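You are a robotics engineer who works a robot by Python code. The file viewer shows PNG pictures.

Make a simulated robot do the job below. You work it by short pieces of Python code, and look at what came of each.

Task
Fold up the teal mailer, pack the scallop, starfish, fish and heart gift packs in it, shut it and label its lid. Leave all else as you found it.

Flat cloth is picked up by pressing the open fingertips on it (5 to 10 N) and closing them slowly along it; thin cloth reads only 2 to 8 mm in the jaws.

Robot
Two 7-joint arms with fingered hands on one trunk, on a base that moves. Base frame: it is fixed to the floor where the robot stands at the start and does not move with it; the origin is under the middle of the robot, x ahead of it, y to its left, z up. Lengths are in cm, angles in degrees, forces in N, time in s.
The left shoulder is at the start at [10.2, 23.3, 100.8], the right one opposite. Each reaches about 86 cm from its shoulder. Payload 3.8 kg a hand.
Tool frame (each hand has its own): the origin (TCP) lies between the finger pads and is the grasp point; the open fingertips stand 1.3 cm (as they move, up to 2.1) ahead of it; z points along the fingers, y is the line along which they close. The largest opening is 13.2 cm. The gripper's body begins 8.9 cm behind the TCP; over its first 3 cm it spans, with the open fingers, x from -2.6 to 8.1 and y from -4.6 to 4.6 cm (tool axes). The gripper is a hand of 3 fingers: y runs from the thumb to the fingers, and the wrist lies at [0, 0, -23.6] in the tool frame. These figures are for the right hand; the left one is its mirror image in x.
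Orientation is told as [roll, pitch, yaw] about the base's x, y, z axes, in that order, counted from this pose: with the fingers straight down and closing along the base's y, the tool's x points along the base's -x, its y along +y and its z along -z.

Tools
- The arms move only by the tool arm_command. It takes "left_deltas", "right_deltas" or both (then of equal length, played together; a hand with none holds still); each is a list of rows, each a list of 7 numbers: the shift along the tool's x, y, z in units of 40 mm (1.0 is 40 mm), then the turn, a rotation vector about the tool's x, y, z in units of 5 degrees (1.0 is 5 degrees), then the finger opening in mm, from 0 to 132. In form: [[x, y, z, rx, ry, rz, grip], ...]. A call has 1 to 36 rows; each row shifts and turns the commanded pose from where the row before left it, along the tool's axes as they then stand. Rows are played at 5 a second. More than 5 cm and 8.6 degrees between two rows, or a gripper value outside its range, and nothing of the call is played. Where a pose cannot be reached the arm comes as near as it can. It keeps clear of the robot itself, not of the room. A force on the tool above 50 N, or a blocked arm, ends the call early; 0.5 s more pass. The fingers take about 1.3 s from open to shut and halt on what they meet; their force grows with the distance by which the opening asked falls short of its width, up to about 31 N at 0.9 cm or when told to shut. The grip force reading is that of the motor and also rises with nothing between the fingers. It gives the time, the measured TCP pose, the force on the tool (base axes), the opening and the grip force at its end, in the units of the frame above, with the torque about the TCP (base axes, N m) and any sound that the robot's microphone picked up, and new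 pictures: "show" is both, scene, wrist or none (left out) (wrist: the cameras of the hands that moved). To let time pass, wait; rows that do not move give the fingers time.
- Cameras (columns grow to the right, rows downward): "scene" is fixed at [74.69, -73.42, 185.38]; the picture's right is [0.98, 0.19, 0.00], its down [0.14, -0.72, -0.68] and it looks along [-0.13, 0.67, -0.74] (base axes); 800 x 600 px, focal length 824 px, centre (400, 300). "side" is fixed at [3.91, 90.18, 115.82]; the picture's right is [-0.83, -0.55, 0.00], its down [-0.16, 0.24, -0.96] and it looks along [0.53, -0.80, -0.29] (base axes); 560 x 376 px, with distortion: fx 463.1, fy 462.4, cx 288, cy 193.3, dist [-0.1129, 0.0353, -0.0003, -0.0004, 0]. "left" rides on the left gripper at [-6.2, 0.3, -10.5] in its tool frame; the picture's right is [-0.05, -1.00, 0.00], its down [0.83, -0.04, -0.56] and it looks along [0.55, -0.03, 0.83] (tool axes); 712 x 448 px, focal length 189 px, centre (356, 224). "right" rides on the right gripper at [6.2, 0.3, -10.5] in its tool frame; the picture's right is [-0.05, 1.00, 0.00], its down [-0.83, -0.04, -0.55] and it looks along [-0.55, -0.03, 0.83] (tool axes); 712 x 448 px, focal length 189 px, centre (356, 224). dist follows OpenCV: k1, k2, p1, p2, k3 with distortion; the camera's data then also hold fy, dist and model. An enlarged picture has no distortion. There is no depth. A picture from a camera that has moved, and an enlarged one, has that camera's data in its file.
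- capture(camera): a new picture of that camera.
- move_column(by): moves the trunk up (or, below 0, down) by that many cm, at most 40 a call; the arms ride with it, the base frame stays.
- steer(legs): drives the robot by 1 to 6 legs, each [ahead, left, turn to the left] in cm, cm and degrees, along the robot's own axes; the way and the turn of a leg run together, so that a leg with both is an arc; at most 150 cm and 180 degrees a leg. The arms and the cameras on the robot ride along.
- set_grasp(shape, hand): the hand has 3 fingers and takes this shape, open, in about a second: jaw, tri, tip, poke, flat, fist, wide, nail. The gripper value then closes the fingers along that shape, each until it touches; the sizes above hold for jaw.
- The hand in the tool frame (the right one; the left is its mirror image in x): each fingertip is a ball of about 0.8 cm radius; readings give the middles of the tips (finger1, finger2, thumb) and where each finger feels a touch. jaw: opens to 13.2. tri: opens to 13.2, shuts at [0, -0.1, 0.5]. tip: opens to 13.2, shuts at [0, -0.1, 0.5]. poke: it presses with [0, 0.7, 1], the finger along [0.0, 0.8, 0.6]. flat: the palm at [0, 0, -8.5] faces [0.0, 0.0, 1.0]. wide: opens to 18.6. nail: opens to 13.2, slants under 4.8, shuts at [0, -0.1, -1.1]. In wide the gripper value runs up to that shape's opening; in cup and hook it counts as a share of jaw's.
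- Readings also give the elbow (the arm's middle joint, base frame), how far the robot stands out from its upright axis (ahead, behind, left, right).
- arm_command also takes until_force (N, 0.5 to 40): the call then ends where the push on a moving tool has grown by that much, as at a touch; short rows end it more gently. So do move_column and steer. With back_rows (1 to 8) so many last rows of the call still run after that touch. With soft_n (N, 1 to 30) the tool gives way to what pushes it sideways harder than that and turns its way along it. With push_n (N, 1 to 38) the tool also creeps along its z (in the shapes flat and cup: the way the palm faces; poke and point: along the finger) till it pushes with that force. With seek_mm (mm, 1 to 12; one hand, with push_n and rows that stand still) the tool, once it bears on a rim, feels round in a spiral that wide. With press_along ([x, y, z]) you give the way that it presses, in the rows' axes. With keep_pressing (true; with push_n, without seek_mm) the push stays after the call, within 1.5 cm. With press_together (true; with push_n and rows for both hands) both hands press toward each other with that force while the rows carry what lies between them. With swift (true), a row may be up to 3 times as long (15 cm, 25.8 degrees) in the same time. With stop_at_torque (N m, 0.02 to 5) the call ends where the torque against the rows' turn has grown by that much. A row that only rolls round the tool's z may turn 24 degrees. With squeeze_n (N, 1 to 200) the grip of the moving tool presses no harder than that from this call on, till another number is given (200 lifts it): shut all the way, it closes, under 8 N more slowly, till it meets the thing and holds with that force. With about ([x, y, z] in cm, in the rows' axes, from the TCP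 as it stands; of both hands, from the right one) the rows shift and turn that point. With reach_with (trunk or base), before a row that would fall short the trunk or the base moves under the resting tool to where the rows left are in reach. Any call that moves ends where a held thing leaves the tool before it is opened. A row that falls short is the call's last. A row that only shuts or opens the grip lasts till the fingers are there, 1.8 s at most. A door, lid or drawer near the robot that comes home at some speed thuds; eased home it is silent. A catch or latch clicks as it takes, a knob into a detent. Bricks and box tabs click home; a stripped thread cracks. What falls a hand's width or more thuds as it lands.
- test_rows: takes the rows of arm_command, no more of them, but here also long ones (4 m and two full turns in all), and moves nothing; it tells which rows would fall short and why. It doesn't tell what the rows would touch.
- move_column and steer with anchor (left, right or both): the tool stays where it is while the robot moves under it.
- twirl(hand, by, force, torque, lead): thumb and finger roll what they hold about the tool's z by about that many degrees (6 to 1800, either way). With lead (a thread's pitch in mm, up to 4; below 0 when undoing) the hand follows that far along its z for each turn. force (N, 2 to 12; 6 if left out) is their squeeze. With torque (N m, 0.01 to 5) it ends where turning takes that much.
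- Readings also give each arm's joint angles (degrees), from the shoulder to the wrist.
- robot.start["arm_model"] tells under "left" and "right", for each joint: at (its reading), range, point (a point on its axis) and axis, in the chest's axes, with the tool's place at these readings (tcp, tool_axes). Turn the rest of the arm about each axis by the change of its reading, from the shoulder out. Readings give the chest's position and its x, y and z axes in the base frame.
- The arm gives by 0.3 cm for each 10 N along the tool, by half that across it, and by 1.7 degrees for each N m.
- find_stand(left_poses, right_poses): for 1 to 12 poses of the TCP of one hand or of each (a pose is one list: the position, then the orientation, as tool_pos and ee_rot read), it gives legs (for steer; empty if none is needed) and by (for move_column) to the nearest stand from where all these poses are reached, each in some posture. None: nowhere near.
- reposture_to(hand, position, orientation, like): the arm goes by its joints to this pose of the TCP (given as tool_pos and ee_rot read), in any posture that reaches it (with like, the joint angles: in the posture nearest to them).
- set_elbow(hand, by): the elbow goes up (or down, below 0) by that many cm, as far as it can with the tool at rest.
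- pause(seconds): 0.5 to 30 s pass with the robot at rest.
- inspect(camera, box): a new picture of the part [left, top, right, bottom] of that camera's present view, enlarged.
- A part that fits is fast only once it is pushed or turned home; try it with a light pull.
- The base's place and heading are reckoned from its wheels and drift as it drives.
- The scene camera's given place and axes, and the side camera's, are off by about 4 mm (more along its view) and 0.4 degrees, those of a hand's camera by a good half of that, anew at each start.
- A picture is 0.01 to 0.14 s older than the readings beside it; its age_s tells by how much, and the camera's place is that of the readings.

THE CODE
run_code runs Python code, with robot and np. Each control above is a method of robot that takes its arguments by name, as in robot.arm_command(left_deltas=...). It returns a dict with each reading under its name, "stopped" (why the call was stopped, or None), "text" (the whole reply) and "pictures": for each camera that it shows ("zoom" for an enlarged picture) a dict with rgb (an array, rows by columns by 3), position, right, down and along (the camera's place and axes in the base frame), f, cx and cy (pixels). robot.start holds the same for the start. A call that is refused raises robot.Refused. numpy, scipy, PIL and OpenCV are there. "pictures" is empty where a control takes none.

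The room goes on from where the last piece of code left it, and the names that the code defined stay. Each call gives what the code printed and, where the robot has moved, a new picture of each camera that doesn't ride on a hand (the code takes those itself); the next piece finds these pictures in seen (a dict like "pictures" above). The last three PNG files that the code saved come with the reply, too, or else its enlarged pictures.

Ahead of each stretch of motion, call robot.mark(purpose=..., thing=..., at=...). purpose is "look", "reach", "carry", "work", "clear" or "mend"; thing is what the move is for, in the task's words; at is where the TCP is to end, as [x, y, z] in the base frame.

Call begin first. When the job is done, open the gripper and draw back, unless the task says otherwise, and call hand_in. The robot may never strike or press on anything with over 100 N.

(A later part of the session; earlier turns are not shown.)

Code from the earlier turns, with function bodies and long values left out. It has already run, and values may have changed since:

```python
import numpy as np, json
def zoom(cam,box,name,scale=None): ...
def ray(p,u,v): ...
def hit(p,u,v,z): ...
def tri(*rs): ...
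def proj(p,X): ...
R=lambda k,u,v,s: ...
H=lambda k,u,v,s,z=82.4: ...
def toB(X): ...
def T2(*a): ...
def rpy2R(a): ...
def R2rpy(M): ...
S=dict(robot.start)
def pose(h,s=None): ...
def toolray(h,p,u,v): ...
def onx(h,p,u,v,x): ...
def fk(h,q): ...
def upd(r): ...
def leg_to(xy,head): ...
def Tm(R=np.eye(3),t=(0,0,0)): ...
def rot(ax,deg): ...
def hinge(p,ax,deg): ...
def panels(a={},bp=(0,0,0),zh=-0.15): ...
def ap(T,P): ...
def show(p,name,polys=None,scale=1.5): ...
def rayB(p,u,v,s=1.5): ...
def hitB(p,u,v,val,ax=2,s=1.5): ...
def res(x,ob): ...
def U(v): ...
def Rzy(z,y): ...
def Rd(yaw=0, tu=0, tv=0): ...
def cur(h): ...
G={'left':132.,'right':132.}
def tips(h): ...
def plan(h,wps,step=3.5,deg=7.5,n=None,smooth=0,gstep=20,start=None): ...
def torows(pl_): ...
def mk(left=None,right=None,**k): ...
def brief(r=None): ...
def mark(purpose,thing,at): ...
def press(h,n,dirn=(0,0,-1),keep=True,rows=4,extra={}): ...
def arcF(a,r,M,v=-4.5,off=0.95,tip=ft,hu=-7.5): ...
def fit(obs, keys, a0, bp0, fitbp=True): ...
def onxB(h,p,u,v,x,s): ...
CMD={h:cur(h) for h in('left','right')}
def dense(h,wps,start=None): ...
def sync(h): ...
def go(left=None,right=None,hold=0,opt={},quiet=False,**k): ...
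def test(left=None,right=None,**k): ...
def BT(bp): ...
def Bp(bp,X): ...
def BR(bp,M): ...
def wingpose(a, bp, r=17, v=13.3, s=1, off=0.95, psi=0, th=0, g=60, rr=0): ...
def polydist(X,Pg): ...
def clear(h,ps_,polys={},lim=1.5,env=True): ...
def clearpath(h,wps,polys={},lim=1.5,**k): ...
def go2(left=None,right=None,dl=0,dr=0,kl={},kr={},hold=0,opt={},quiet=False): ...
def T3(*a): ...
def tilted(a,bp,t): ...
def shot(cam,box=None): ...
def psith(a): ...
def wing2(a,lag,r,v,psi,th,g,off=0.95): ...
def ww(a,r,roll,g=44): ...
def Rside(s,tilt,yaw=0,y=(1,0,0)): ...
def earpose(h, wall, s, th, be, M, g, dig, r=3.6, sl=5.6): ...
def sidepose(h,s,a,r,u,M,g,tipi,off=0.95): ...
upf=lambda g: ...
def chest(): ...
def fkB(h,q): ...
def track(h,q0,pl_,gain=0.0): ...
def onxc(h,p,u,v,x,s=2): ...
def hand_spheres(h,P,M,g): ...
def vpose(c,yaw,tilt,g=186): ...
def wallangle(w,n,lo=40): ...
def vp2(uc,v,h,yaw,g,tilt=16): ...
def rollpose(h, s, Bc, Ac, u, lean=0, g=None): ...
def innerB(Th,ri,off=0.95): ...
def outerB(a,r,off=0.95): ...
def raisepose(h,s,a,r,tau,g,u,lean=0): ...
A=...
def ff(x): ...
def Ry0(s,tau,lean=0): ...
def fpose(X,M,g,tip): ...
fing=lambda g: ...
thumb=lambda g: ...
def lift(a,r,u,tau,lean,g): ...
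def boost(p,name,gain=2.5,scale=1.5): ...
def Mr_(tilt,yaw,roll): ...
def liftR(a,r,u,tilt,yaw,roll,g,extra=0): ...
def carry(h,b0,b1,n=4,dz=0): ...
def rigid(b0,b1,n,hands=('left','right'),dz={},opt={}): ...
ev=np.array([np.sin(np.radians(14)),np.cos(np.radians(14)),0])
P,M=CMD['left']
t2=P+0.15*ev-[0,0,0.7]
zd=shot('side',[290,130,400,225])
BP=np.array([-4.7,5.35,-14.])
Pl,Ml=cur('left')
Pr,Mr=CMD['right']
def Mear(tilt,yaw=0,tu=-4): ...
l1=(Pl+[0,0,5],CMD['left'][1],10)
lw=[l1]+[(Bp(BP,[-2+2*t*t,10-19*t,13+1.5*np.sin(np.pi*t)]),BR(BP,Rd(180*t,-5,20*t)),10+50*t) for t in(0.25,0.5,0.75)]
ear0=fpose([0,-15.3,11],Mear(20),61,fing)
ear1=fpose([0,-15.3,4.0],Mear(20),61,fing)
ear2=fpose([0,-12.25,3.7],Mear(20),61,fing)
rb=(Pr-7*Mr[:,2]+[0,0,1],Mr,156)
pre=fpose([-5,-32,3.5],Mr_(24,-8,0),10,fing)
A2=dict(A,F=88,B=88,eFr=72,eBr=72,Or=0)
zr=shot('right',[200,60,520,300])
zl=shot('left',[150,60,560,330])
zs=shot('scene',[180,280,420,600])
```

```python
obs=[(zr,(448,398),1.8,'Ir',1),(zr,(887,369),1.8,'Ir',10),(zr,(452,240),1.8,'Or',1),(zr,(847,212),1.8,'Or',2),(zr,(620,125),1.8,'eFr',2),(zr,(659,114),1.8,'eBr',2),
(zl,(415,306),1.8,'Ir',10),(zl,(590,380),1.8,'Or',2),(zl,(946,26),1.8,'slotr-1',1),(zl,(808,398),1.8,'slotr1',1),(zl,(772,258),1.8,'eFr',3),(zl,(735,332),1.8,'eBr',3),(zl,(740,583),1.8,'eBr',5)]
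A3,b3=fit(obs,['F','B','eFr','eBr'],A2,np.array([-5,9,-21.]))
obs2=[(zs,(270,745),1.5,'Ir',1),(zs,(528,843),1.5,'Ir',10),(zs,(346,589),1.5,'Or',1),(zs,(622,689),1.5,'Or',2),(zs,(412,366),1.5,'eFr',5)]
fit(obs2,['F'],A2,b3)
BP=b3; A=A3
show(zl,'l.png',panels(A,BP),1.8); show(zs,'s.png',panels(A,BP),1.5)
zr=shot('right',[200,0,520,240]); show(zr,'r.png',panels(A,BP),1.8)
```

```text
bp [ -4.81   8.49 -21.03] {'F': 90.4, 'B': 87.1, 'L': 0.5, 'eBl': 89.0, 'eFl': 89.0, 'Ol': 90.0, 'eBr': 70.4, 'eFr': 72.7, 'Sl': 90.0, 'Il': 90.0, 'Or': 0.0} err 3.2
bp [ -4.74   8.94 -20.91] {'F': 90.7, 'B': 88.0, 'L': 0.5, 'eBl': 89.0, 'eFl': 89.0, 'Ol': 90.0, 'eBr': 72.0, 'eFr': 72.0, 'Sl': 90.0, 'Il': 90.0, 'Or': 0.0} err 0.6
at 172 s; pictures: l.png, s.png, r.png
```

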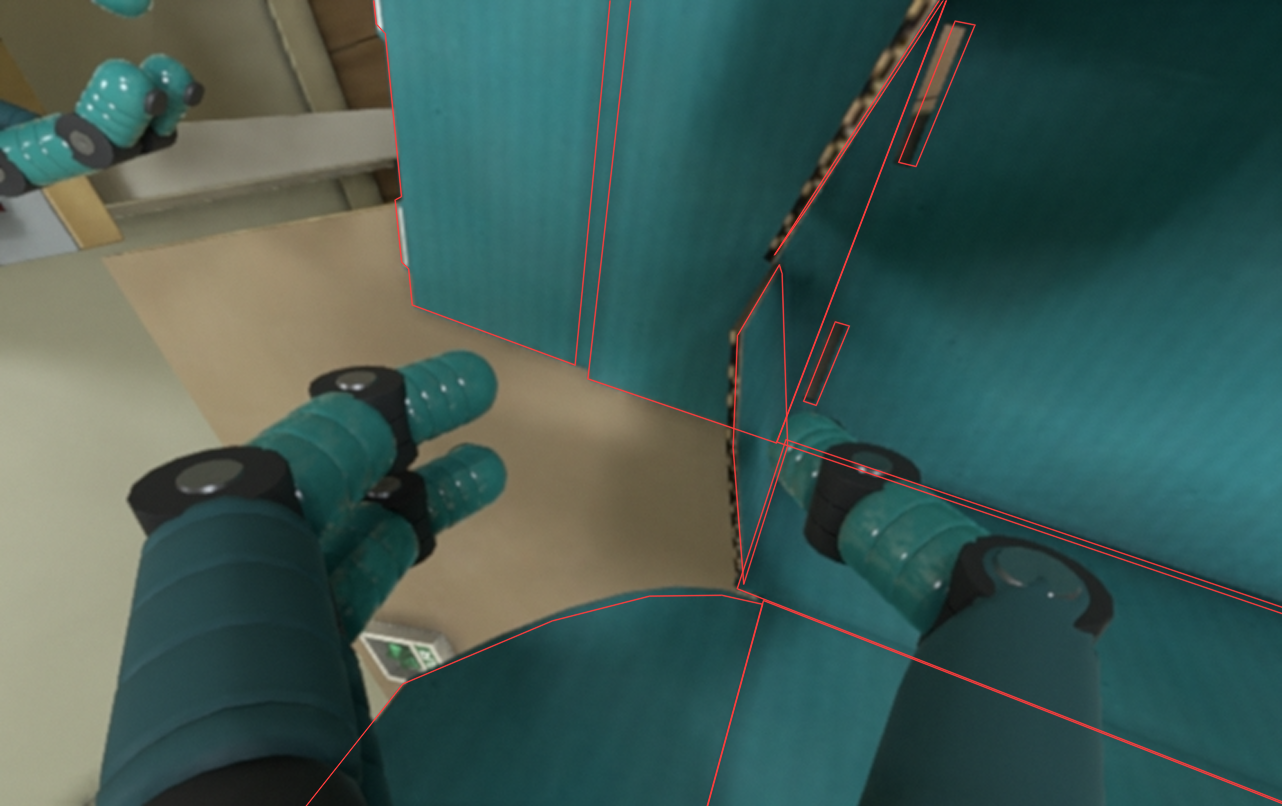

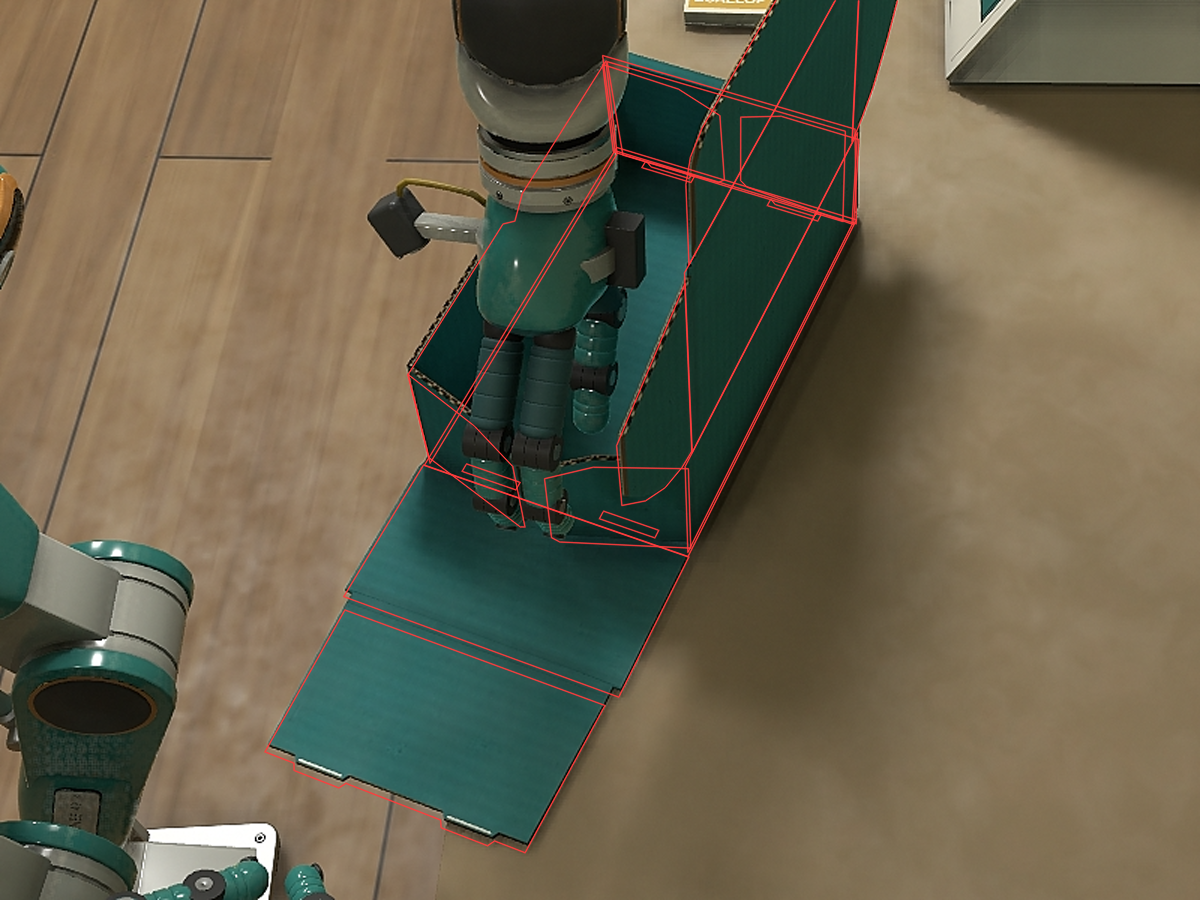

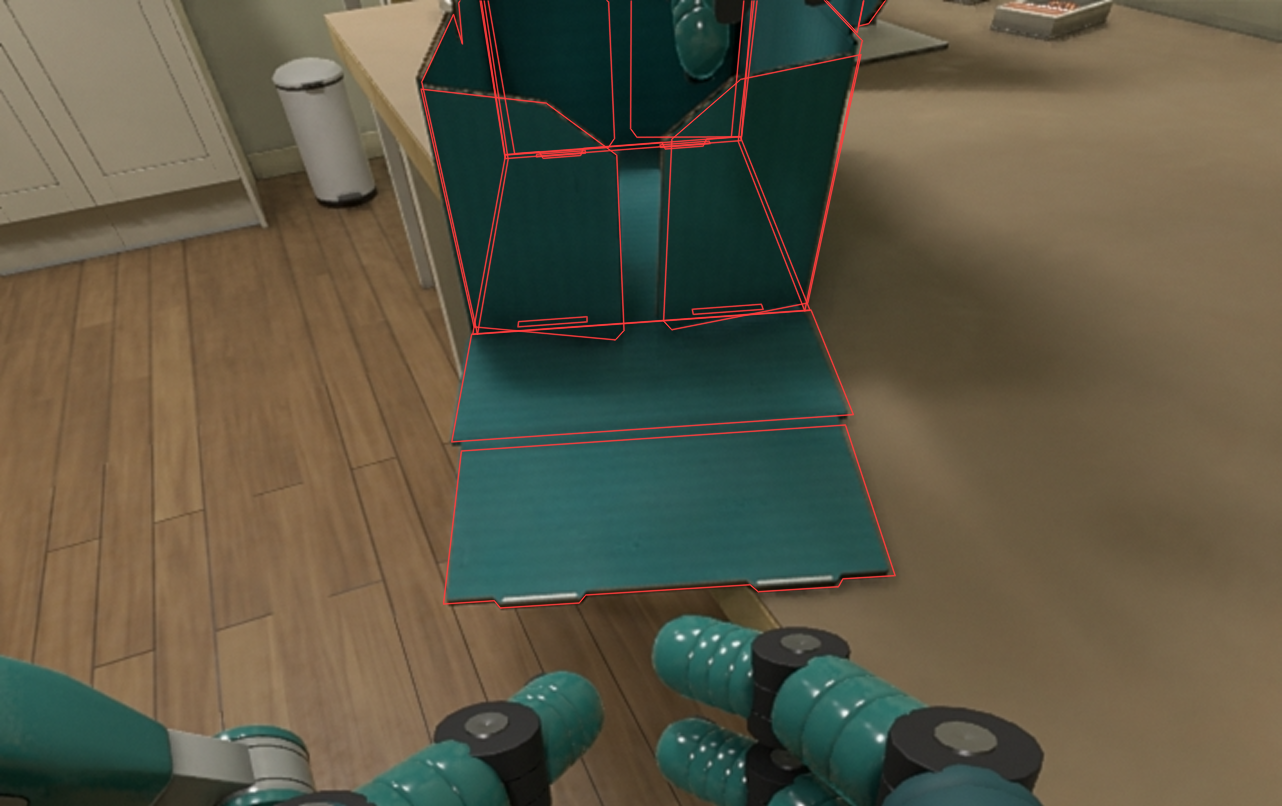

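```python
BP=np.array([-4.81,8.55,-21.]); A.update(B=88,F=90.5)
ME2=Mear(20,2,-2)
ear0=fpose([0.1,-15.3,9.5],ME2,61,fing); ear1=fpose([0.1,-15.0,4.0],ME2,61,fing); ear2=fpose([0.1,-12.3,3.7],ME2,61,fing); ear3=fpose([0.1,-12.3,3.4],ME2,61,fing)
clearpath('left',[ear0,ear1],panels(A,BP))
for a in(60,65,70,75): print(a,clear('left',ear3,panels(dict(A,Or=a,eFr=90,eBr=90),BP),1.2))
KR=[(0,14.4,-3.0,22,-2,0,10,0.5),(12,14.3,-2.8,22,-2,5,10),(24,14.2,-2.3,22,-2,30,15),(36,14.2,-1.6,21,-2,58,20),(47,14.4,-0.9,20,-2,82,28),(57,14.6,-0.3,18,-2,90,36),(66,14.8,0,16,-2,90,46)]
wr=[liftR(*k) for k in KR]
hr1=fpose([-3.4,-30.6,-2.4],Mr_(22,-2,0),10,fing)
clearpath('right',[hr1,wr[0]],panels(A,BP))
for w,k in zip(wr,KR): print(k[0],w[0],clear('right',w,panels(dict(A,Or=k[0]),BP),2))
def handdist(wl_,wr_):
    X,r,n=hand_spheres('left',*wl_); Y,s,m=hand_spheres('right',*wr_)
    D=np.linalg.norm(X[:,None]-Y[None],axis=2)-r[:,None]-s[None]; i,j=np.unravel_index(D.argmin(),D.shape); return round(float(D[i,j]),1),n[i],m[j]
print([handdist(ear3,w) for w in wr])
test(left=[ear0,ear1,ear2,ear3]); test(right=[hr1]+wr)
tr=track('right',S['right_joint angles'],plan('right',[hr1]+wr,step=6,deg=15)); print(np.array([e for q,e in tr]).round(0).T)
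```

```text
left {'eBr': (0.5, 'f2tip', '7/7'), 'eFr': (0.9, 'f1tip', '7/7'), 'table': (0.9, 'thtip', '7/7'), 'base': (0.4, 'thtip', '7/7')}
60 {'table': (0.3, 'thtip'), 'base': (-0.2, 'thtip'), 'eFr': (0.2, 'f1tip'), 'eBr': (0.2, 'f2tip'), 'Or': (0.0, 'f1tip')}
65 {'table': (0.3, 'thtip'), 'base': (-0.2, 'thtip'), 'eFr': (0.2, 'f1tip'), 'eBr': (0.2, 'f2tip'), 'Or': (-0.3, 'f1tip')}
70 {'table': (0.3, 'thtip'), 'base': (-0.2, 'thtip'), 'eFr': (0.2, 'f1tip'), 'eBr': (0.2, 'f2tip'), 'Or': (-0.6, 'f1tip'), 'Ir': (0.9, 'f1m')}
75 {'table': (0.3, 'thtip'), 'base': (-0.2, 'thtip'), 'eFr': (0.2, 'f1tip'), 'eBr': (0.2, 'f2tip'), 'Or': (-0.9, 'f1tip'), 'Ir': (0.2, 'f1m')}
right {'Ir': (0.8, 'f1tip', '6/9')}
0 [-18.31 -14.57  -4.13] {'Ir': (0.8, 'f1m')}
12 [-18.21 -14.88  -0.05] {'Ir': (0.3, 'f1m')}
24 [-17.76 -14.96   2.15] {'Ir': (0.3, 'f1m')}
36 [-16.42 -14.46   4.79] {'Ir': (0.2, 'f1m')}
47 [-14.54 -13.31   7.32] {'Ir': (0.1, 'f1m')}
57 [-12.91 -11.59   9.21] {'Ir': (0.2, 'f1m')}
66 [-11.97  -9.97  10.13] {'Ir': (0.1, 'f1tip')}
[(13.3, 'f1tip', 'f1tip'), (12.1, 'f1tip', 'f1tip'), (11.4, 'f1m', 'f1tip'), (10.2, 'f1m', 'f1tip'), (8.4, 'f1p', 'f1tip'), (6.6, 'f1p', 'f1tip'), (5.5, 'f1p', 'f1tip')]
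3 rows: ['every row is in reach']
11 rows: ['every row is in reach']
[[-53. -50. -47. -48. -48. -48. -48. -47. -46. -42.]
 [-54. -53. -54. -54. -54. -54. -53. -53. -53. -52.]
 [ 21.  18.  19.  20.  20.  19.  18.  17.  16.  15.]]
at 172 s; pictures: scene, side
```

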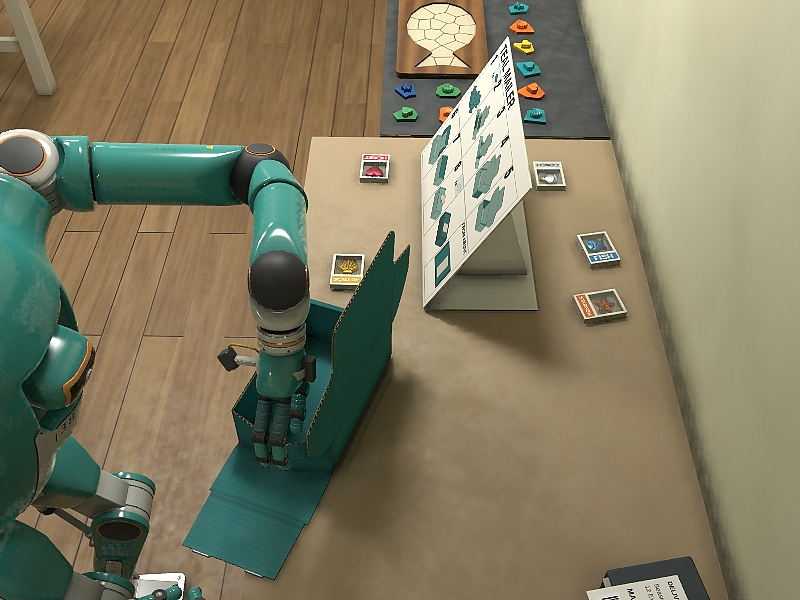

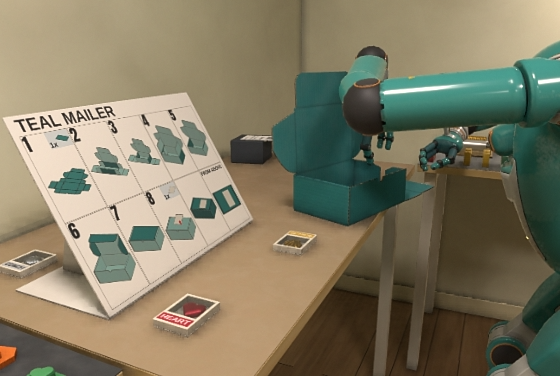

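```python
ME2=Mear(28,2,-2)
def thp(h,g): return fpose([0.25,-5.5,h],ME2,g,thumb)
ear0=thp(7.0,98); ear1=thp(1.3,98); ear3=thp(0.8,61)
clearpath('left',[ear0,ear1],panels(A,BP))
for a in(65,70,75): print(a,clear('left',ear3,panels(dict(A,Or=a,eFr=90,eBr=90),BP),1.2))
test(left=[ear0,ear1,ear3])
mark('reach','right ears and right side panel of the teal mailer',ear1[0])
go2(left=[ear0,ear1],right=[hr1,wr[0]],kl=dict(step=2,gstep=12),kr=dict(step=2),quiet=True)
r=press('left',5,keep=False,rows=3); sync('left')
print(ap(np.linalg.inv(BT(BP)),tips('left')))
zr=shot('right',[240,0,480,180]); show(zr,'r.png',panels(A,BP),1.8)
zs=shot('scene',[180,340,380,580]); show(zs,'s.png',None,1.5)
```

```text
left {'eBr': (1.1, 'f2d', '7/7'), 'table': (0.8, 'thtip', '7/7'), 'base': (0.3, 'thtip', '7/7'), 'eFr': (1.5, 'f1d', '7/7')}
65 {'table': (0.3, 'thtip'), 'base': (-0.2, 'thtip'), 'eFr': (0.3, 'f1tip'), 'eBr': (0.1, 'f2m'), 'Or': (0.1, 'f1tip')}
70 {'table': (0.3, 'thtip'), 'base': (-0.2, 'thtip'), 'eFr': (0.3, 'f1tip'), 'eBr': (0.1, 'f2m'), 'Or': (-0.3, 'f1tip')}
75 {'table': (0.3, 'thtip'), 'base': (-0.2, 'thtip'), 'eFr': (0.3, 'f1tip'), 'eBr': (0.1, 'f2m'), 'Or': (-0.7, 'f1tip'), 'Ir': (0.6, 'f1m')}
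5 rows: ['every row is in reach']
left 7 rows; off by [ 0.05  0.14 -0.05] 0.4 deg
right 7 rows; off by [-0.02 -0.05 -0.12] 0.5 deg
stopped: None
   left_mean force: [-0.42, 0.86, 3.27]
   left_touch: [-, -, [-0.5, -6.47, 1.3]]
   right_mean force: [-0.07, 0.12, -0.38]
   left joints allow a turn about the tool's z of: [310.0, -20.0]
left [-8.06 -0.97  4.29] z [-0.13 -0.45 -0.88] y [-0.29 -0.83  0.47] F [-0.5   1.11  4.9 ] T [ 0.3  -0.05  0.06] open 9.66 gf 0.1 q [ 86  43 -55 103 -89  77 144] elb [-16.    37.07  20.5 ]
right [-18.3  -14.57  -4.2 ] z [ 0.36  0.85 -0.38] y [ 0.92 -0.39 -0.  ] F [ 0.03 -0.92  0.  ] T [-0.01  0.02 -0.02] open 0.9 gf 0.1 q [  4  72 -22 126 126 -20   6] elb [-47.92 -52.82  16.15]
[[ -0.64 -15.42   6.42]
 [  1.77 -15.33   6.43]
 [  0.15  -5.2    1.28]]
at 175 s; pictures: scene, side, r.png, s.png
```

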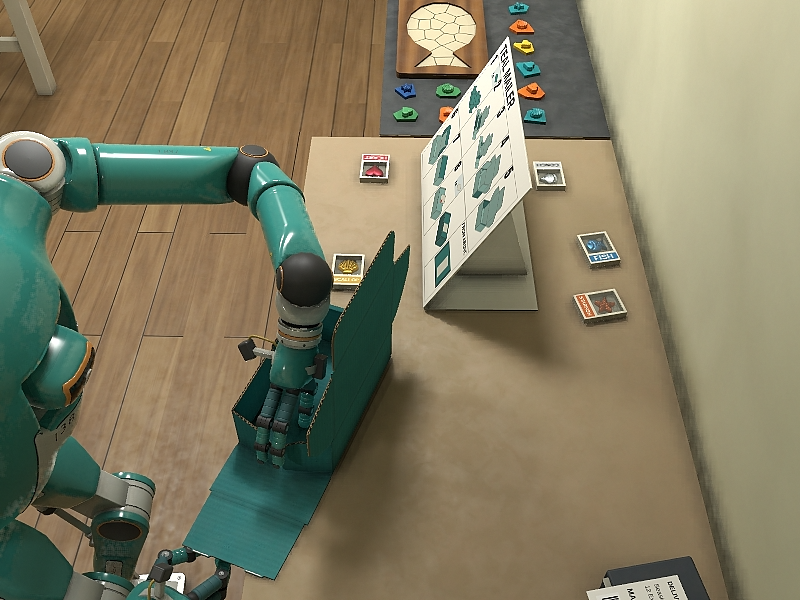

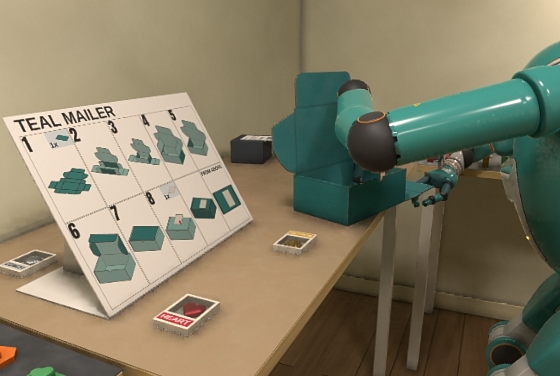

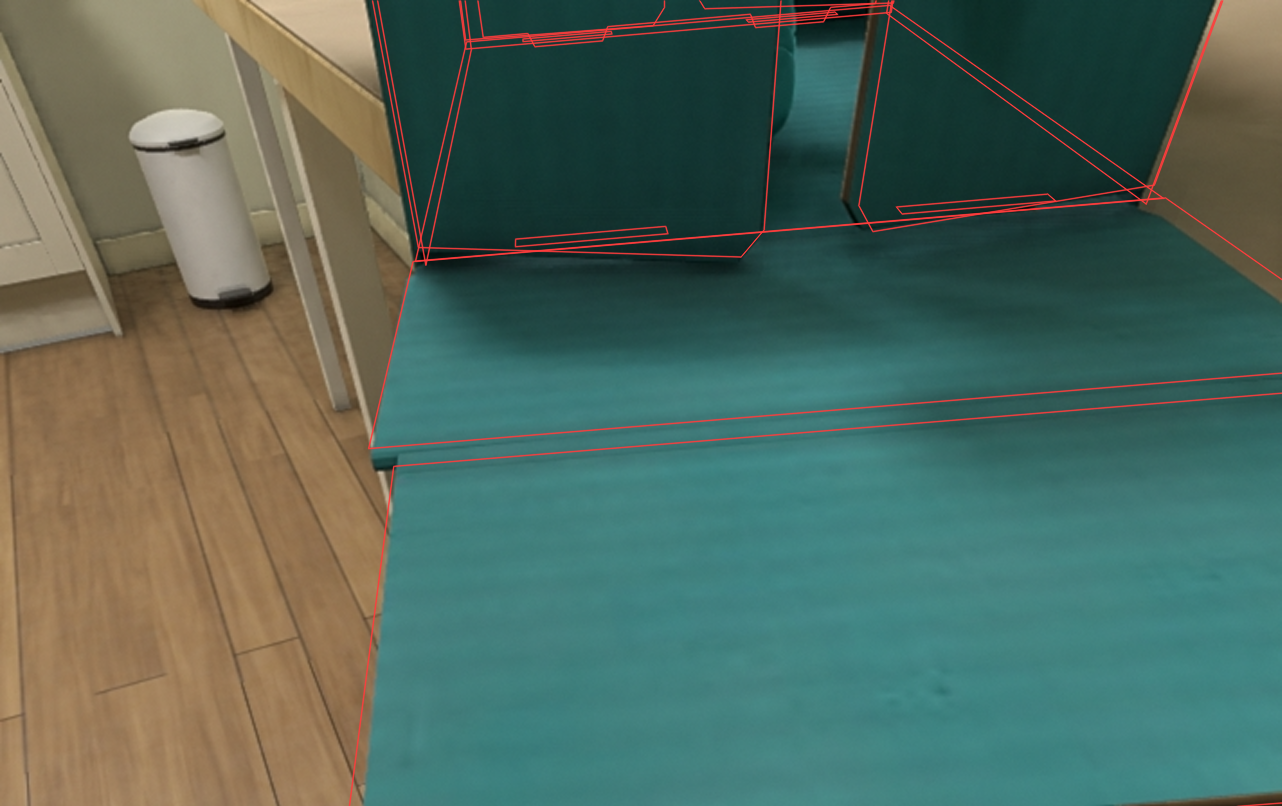

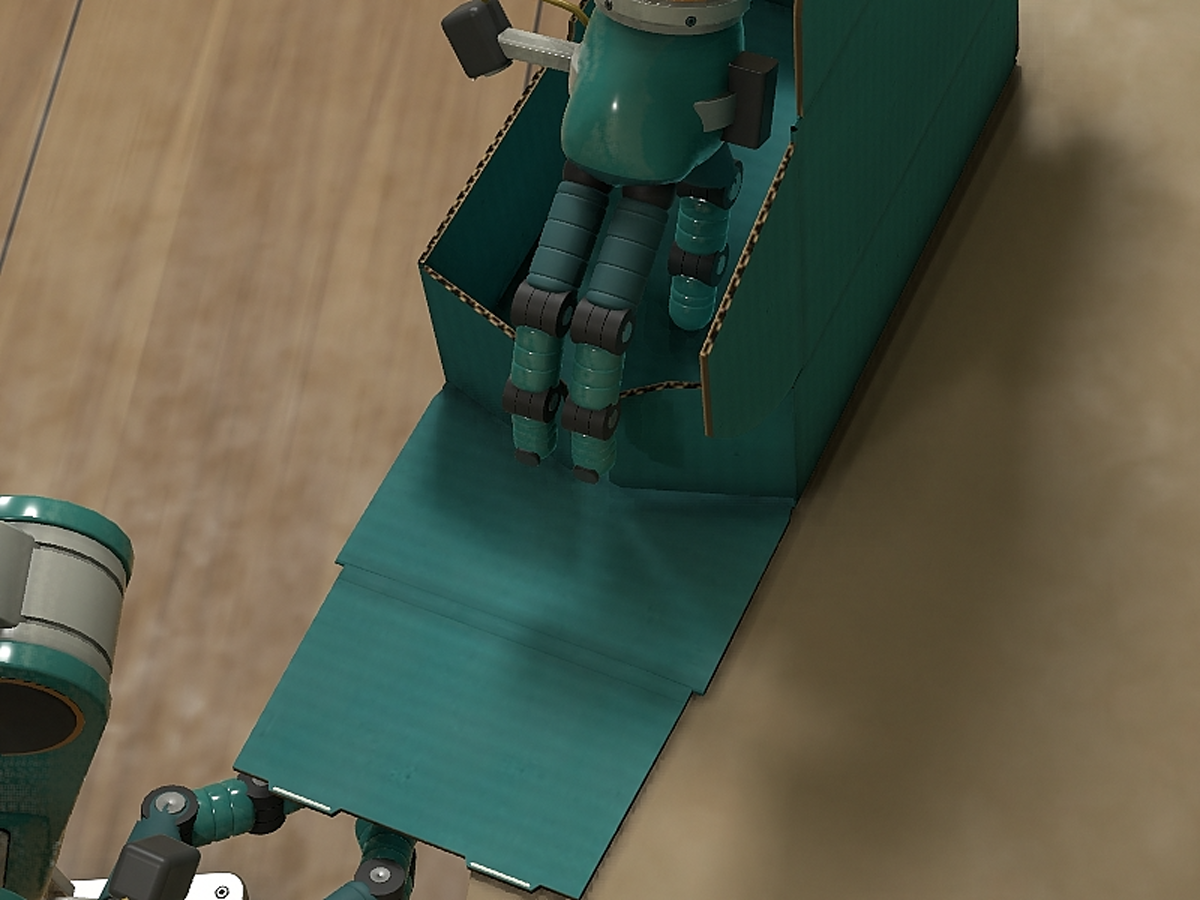

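```python
Pc,Mc=CMD['left']; th0=Pc+Mc@thumb(98); ME3=BR(BP,Mear(28,-0.5,-2))
ec=[(th0-ME3@thumb(g),ME3,g) for g in(90,63)]
mark('work','right ears of the teal mailer',ec[-1][0])
r=go(left=ec,gstep=7,hold=1,opt=dict(push_n=7,press_along=[float(x) for x in Mc.T@[0,0,-1.]],keep_pressing=True))
print(ap(np.linalg.inv(BT(BP)),tips('left')))
zr=shot('right',[240,0,480,180]); show(zr,'r.png',panels(dict(A,eFr=90,eBr=90),BP),1.8)
zs=shot('scene',[180,340,380,580]); show(zs,'s.png',panels(dict(A,eFr=90,eBr=90),BP),1.5)
```

```text
left 6 rows; off by [-0.09 -0.12  0.04] 0.4 deg
stopped: None
   left_still pressing with: 7
   left_touch: [-, -, [-0.51, -4.18, 1.23]]
   left joints allow a turn about the tool's z of: [310.0, -30.0]
left [-7.82  0.39  3.37] z [-0.15 -0.45 -0.88] y [-0.33 -0.82  0.47] F [ 1.07 -1.32  3.6 ] T [ 0.08 -0.02 -0.04] open 6.01 gf 0.0 q [ 85  44 -55 102 -88  77 139] elb [-16.54  37.96  19.88]
right [-18.29 -14.57  -4.22] z [ 0.36  0.85 -0.38] y [ 0.92 -0.39 -0.  ] F [ 0.29 -0.06  0.3 ] T [ 0.05 -0.04  0.  ] open 0.9 gf 0.0 q [  4  72 -22 126 126 -20   6] elb [-47.92 -52.82  16.15]
[[ -1.23 -12.36   4.71]
 [  1.33 -12.4    4.79]
 [  0.19  -5.48   1.25]]
at 176 s; pictures: scene, side, r.png, s.png
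```

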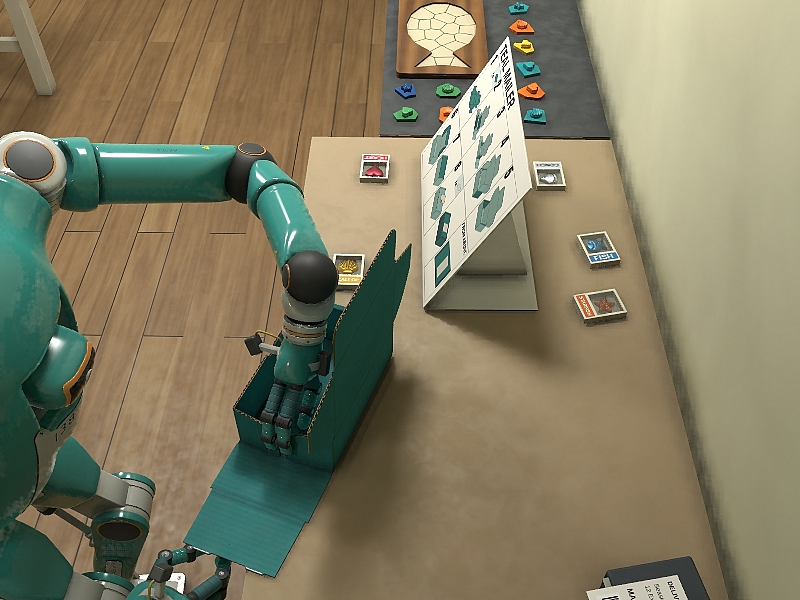

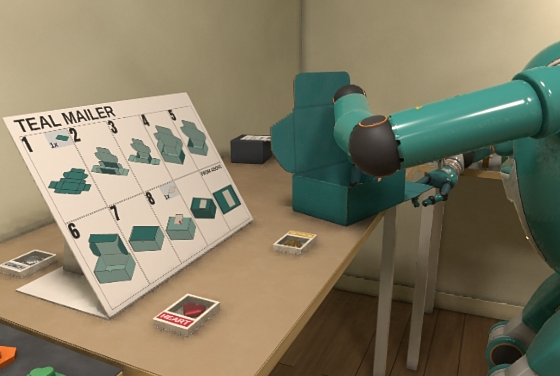

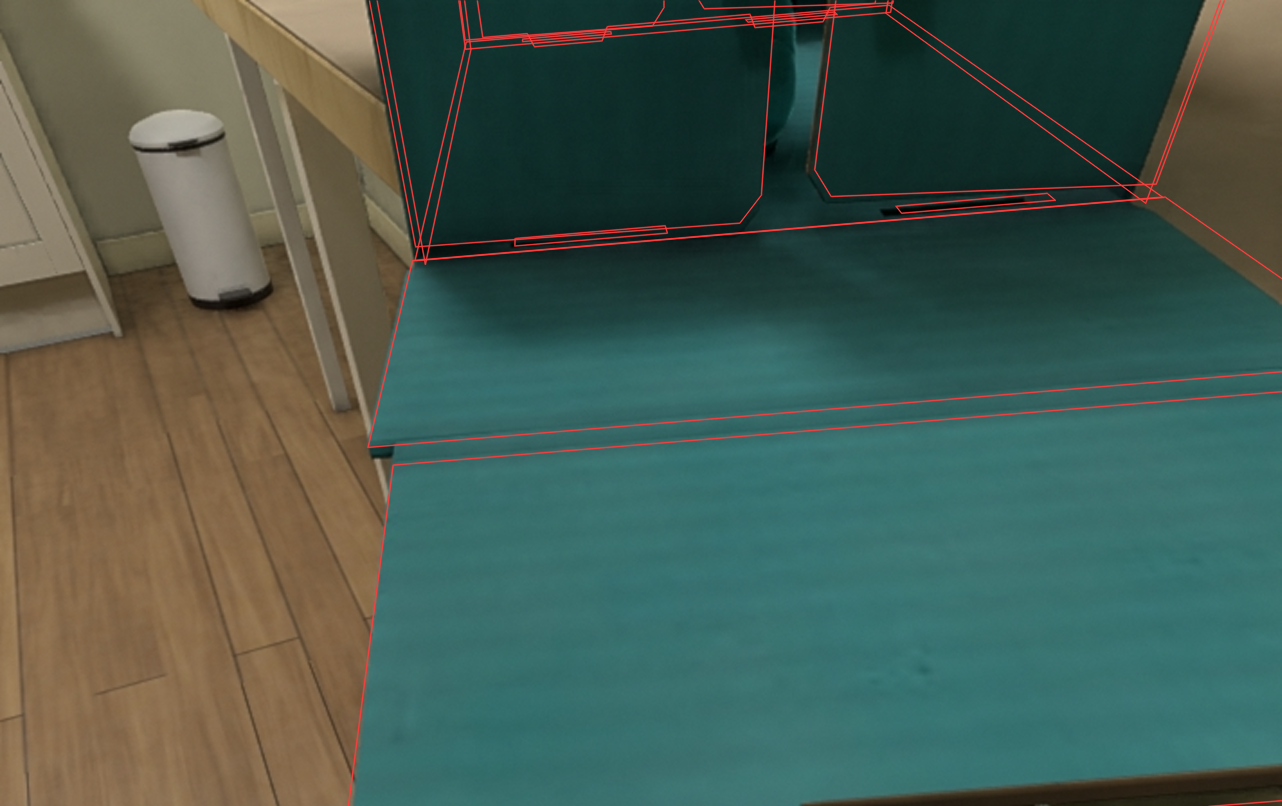

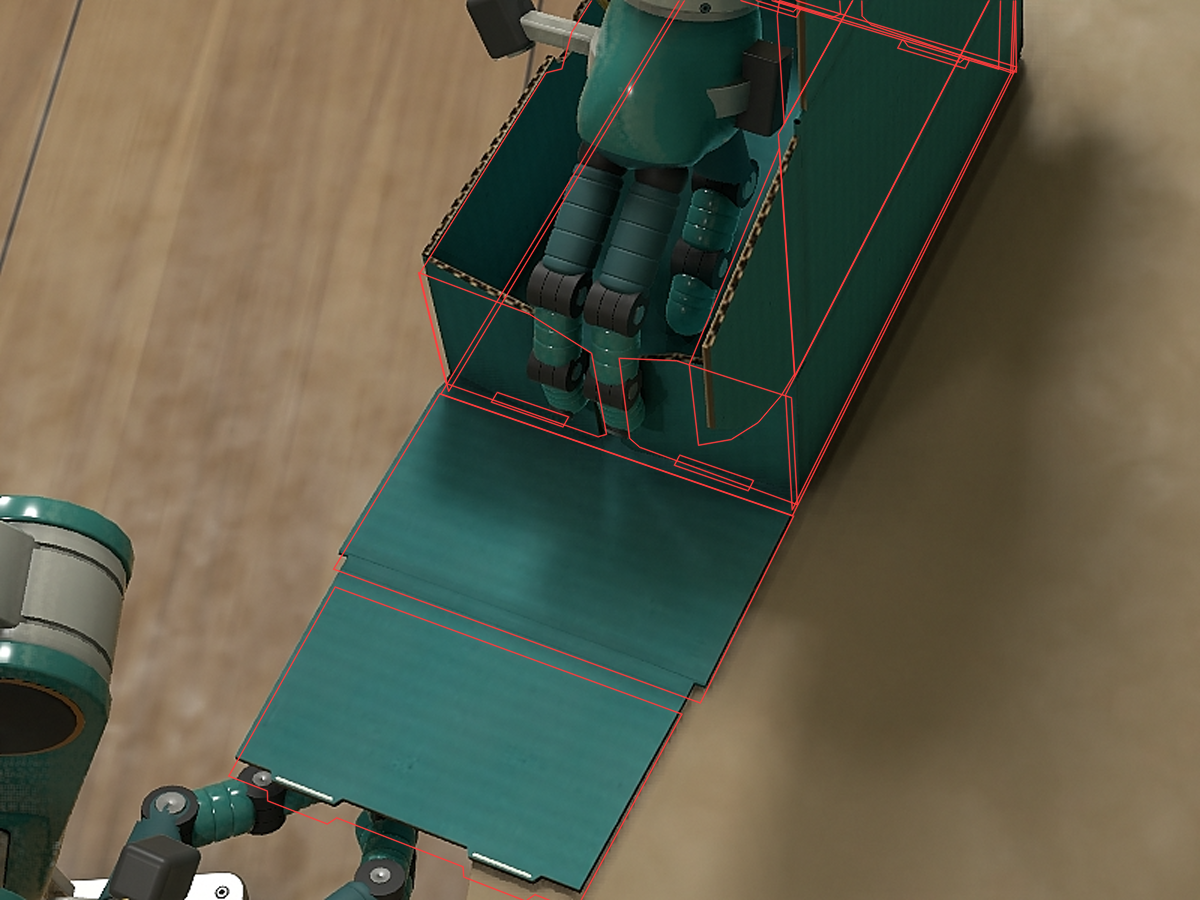

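```python
BP=np.array([-4.72,8.85,-21.]); A.update(eFr=90,eBr=90)
wr=[liftR(*k) for k in KR]
mark('work','right side panel of the teal mailer',wr[-1][0])
r=go(right=wr[1:],step=1.5,deg=7,hold=1)
a_=dict(A,Or=64)
zr=shot('right'); show(zr,'r.png',panels(a_,BP),1.8)
zl=shot('left'); show(zl,'l.png',panels(a_,BP),1.8)
zs=shot('scene',[180,280,420,560]); show(zs,'s.png',panels(a_,BP),1.5)
```

```text
right 19 rows; off by [ 0.03  0.1  -0.08] 0.2 deg
stopped: None
   left_still pressing with: 7
   left_touch: [[-1.59, 3.95, 1.37], [0.68, 3.8, 1.42], [-0.46, -3.93, 1.31]]
   right_touch: [[1.58, 3.38, 1.42], -, -]
   right joints allow a turn about the tool's z of: [260.0, -130.0]
left [-7.83  0.42  3.22] z [-0.15 -0.45 -0.88] y [-0.33 -0.82  0.47] F [-1.61 -1.52  8.9 ] T [0.11 0.02 0.06] open 5.84 gf 0.1 q [ 84  44 -55 102 -88  77 138] elb [-16.59  37.68  19.85]
right [-11.85  -9.57  10.05] z [ 0.38  0.88 -0.28] y [0.1  0.26 0.96] F [-0.62 -0.59 -0.6 ] T [-0.01  0.03  0.05] open 4.65 gf 0.0 q [ 20  68 -11 134 100 -28 -38] elb [-41.88 -51.17  14.73]
at 181 s; pictures: scene, side, r.png, l.png, s.png
```

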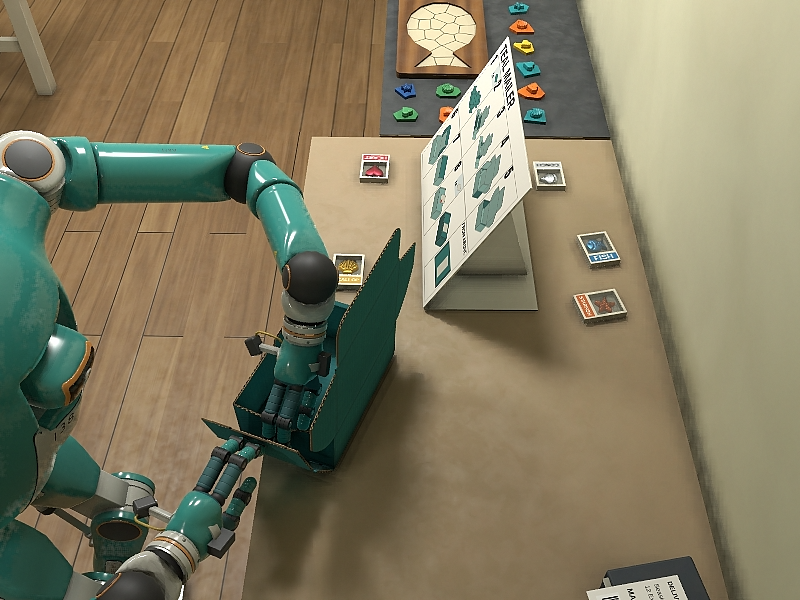

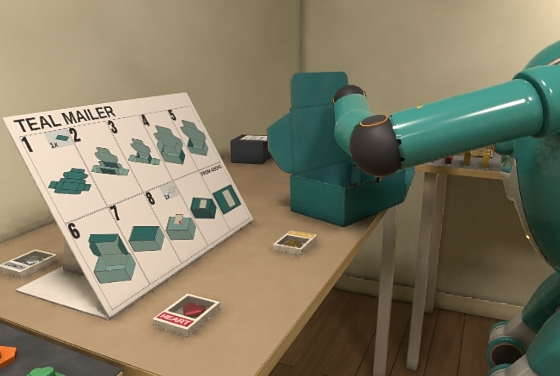

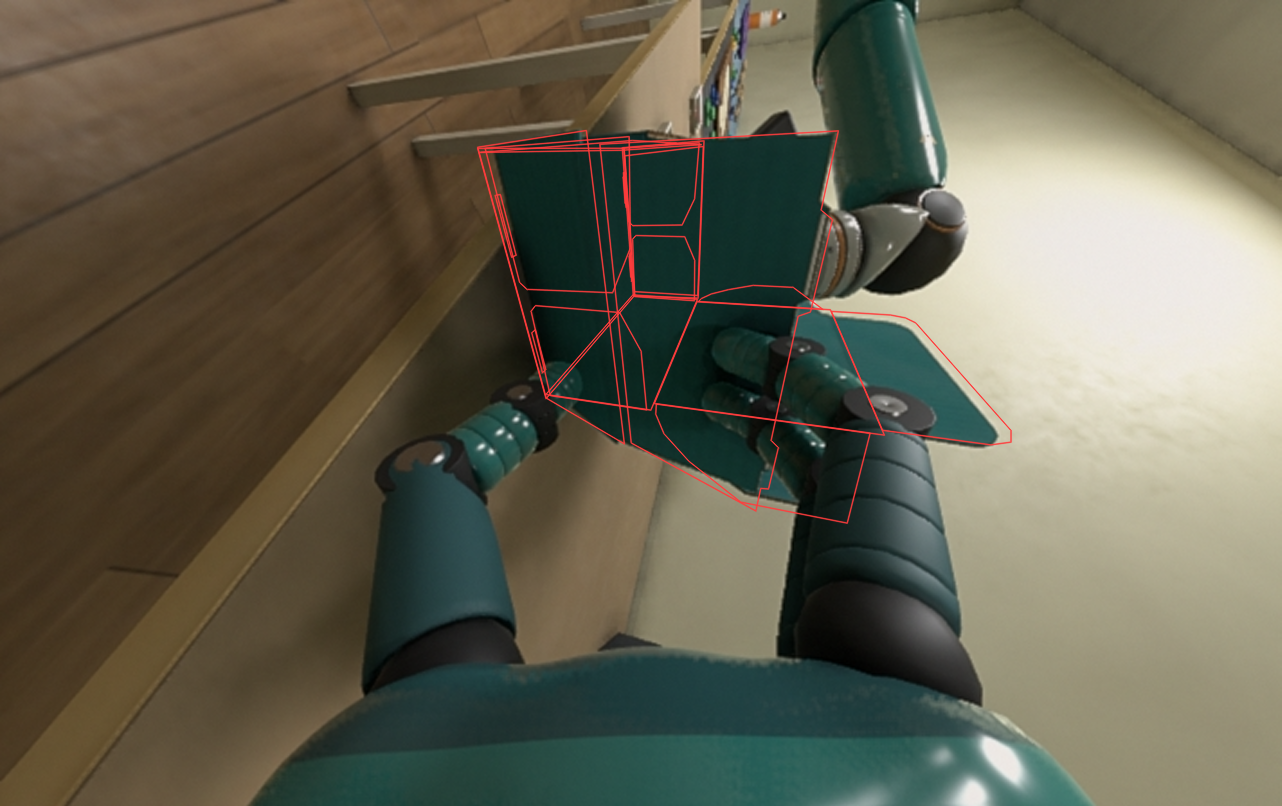

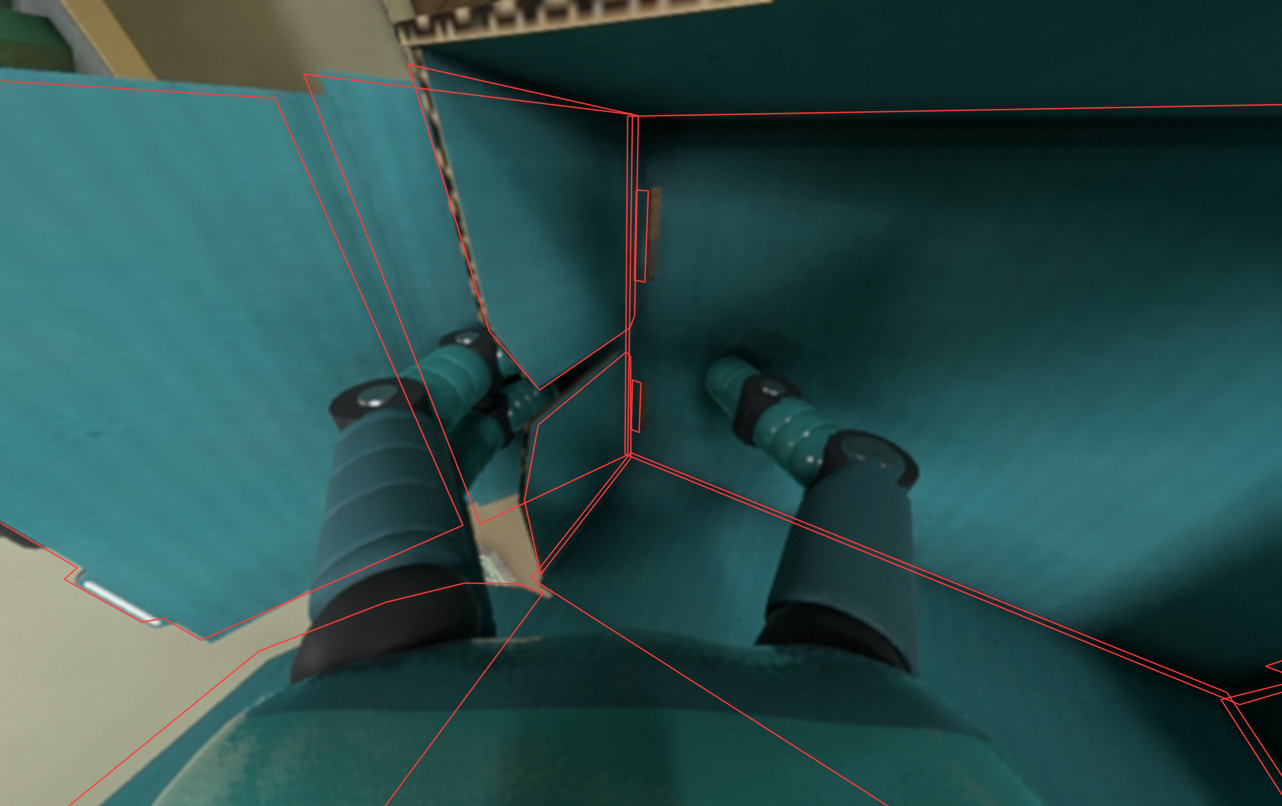

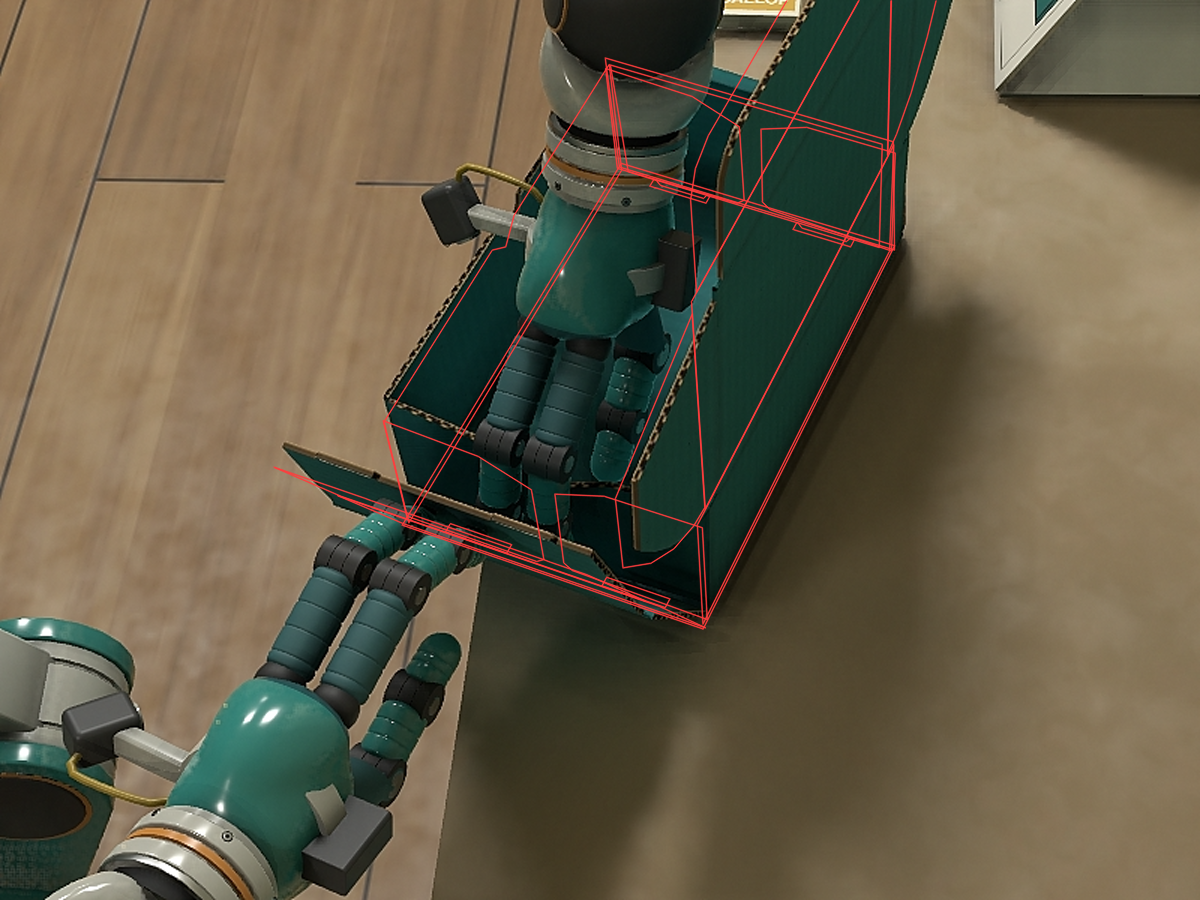

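```python
BP=np.array([-4.55,9.15,-21.5])
wback=[liftR(55,14.6,-0.3,18,-2,90,40),liftR(43,14.5,-0.3,17,-2,90,40)]
sync('left'); Pc,Mc=CMD['left']; th0=Pc+Mc@thumb(60)
lo=(th0-Mc@thumb(80),Mc,80); lu=(lo[0]+[0,0,9.0],Mc,72)
MP=BR(BP,Rd(180,-3,0))
lp0=(Bp(BP,[-0.5,11.28,12.5]),MP,48); lp1=(Bp(BP,[-0.5,11.28,5.6]),MP,40)
clearpath('left',[lu,lp0,lp1],panels(dict(A,Or=43),BP),start=lo[:2])
test(left=[lo,lu,lp0,lp1])
mark('clear','right ears of the teal mailer',lo[0])
go(right=wback,step=2,quiet=True)
go(left=[lo],gstep=10,quiet=True)
mark('reach','left wall of the teal mailer',lp1[0])
r=go(left=[lu,lp0],step=3,smooth=1)
a_=dict(A,Or=43,eFr=85,eBr=85)
zr=shot('right',[200,40,520,300]); show(zr,'r.png',panels(a_,BP),1.8)
zl=shot('left'); show(zl,'l.png',panels(a_,BP),1.8)
zs=shot('scene',[180,280,420,560]); show(zs,'s.png',panels(a_,BP),1.5)
```

```text
left {'table': (0.7, 'thtip', '0/25'), 'base': (0.2, 'thtip', '0/25'), 'Or': (1.0, 'f1tip', '0/25')}
8 rows: ['every row is in reach']
left 11 rows; off by [0.07 0.2  0.35] 0.2 deg
stopped: None
   left joints allow a turn about the tool's z of: [300.0, -40.0]
left [-0.81 20.02 12.85] z [ 0.05 -0.02 -1.  ] y [-0.36 -0.93  0.  ] F [ 0.79 -0.66  0.5 ] T [-0.01 -0.03 -0.03] open 4.6 gf 0.0 q [ 97  62 -55 101 -89 100 129] elb [-18.72  44.45  30.17]
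right [-13.63 -13.36   6.09] z [ 0.39  0.87 -0.29] y [0.11 0.27 0.96] F [-0.1   0.02 -0.8 ] T [ 0.01 -0.   -0.01] open 3.91 gf 0.0 q [  7  64  -3 131 109 -33 -55] elb [-47.4  -51.32  13.17]
at 186 s; pictures: scene, side, r.png, l.png, s.png
```

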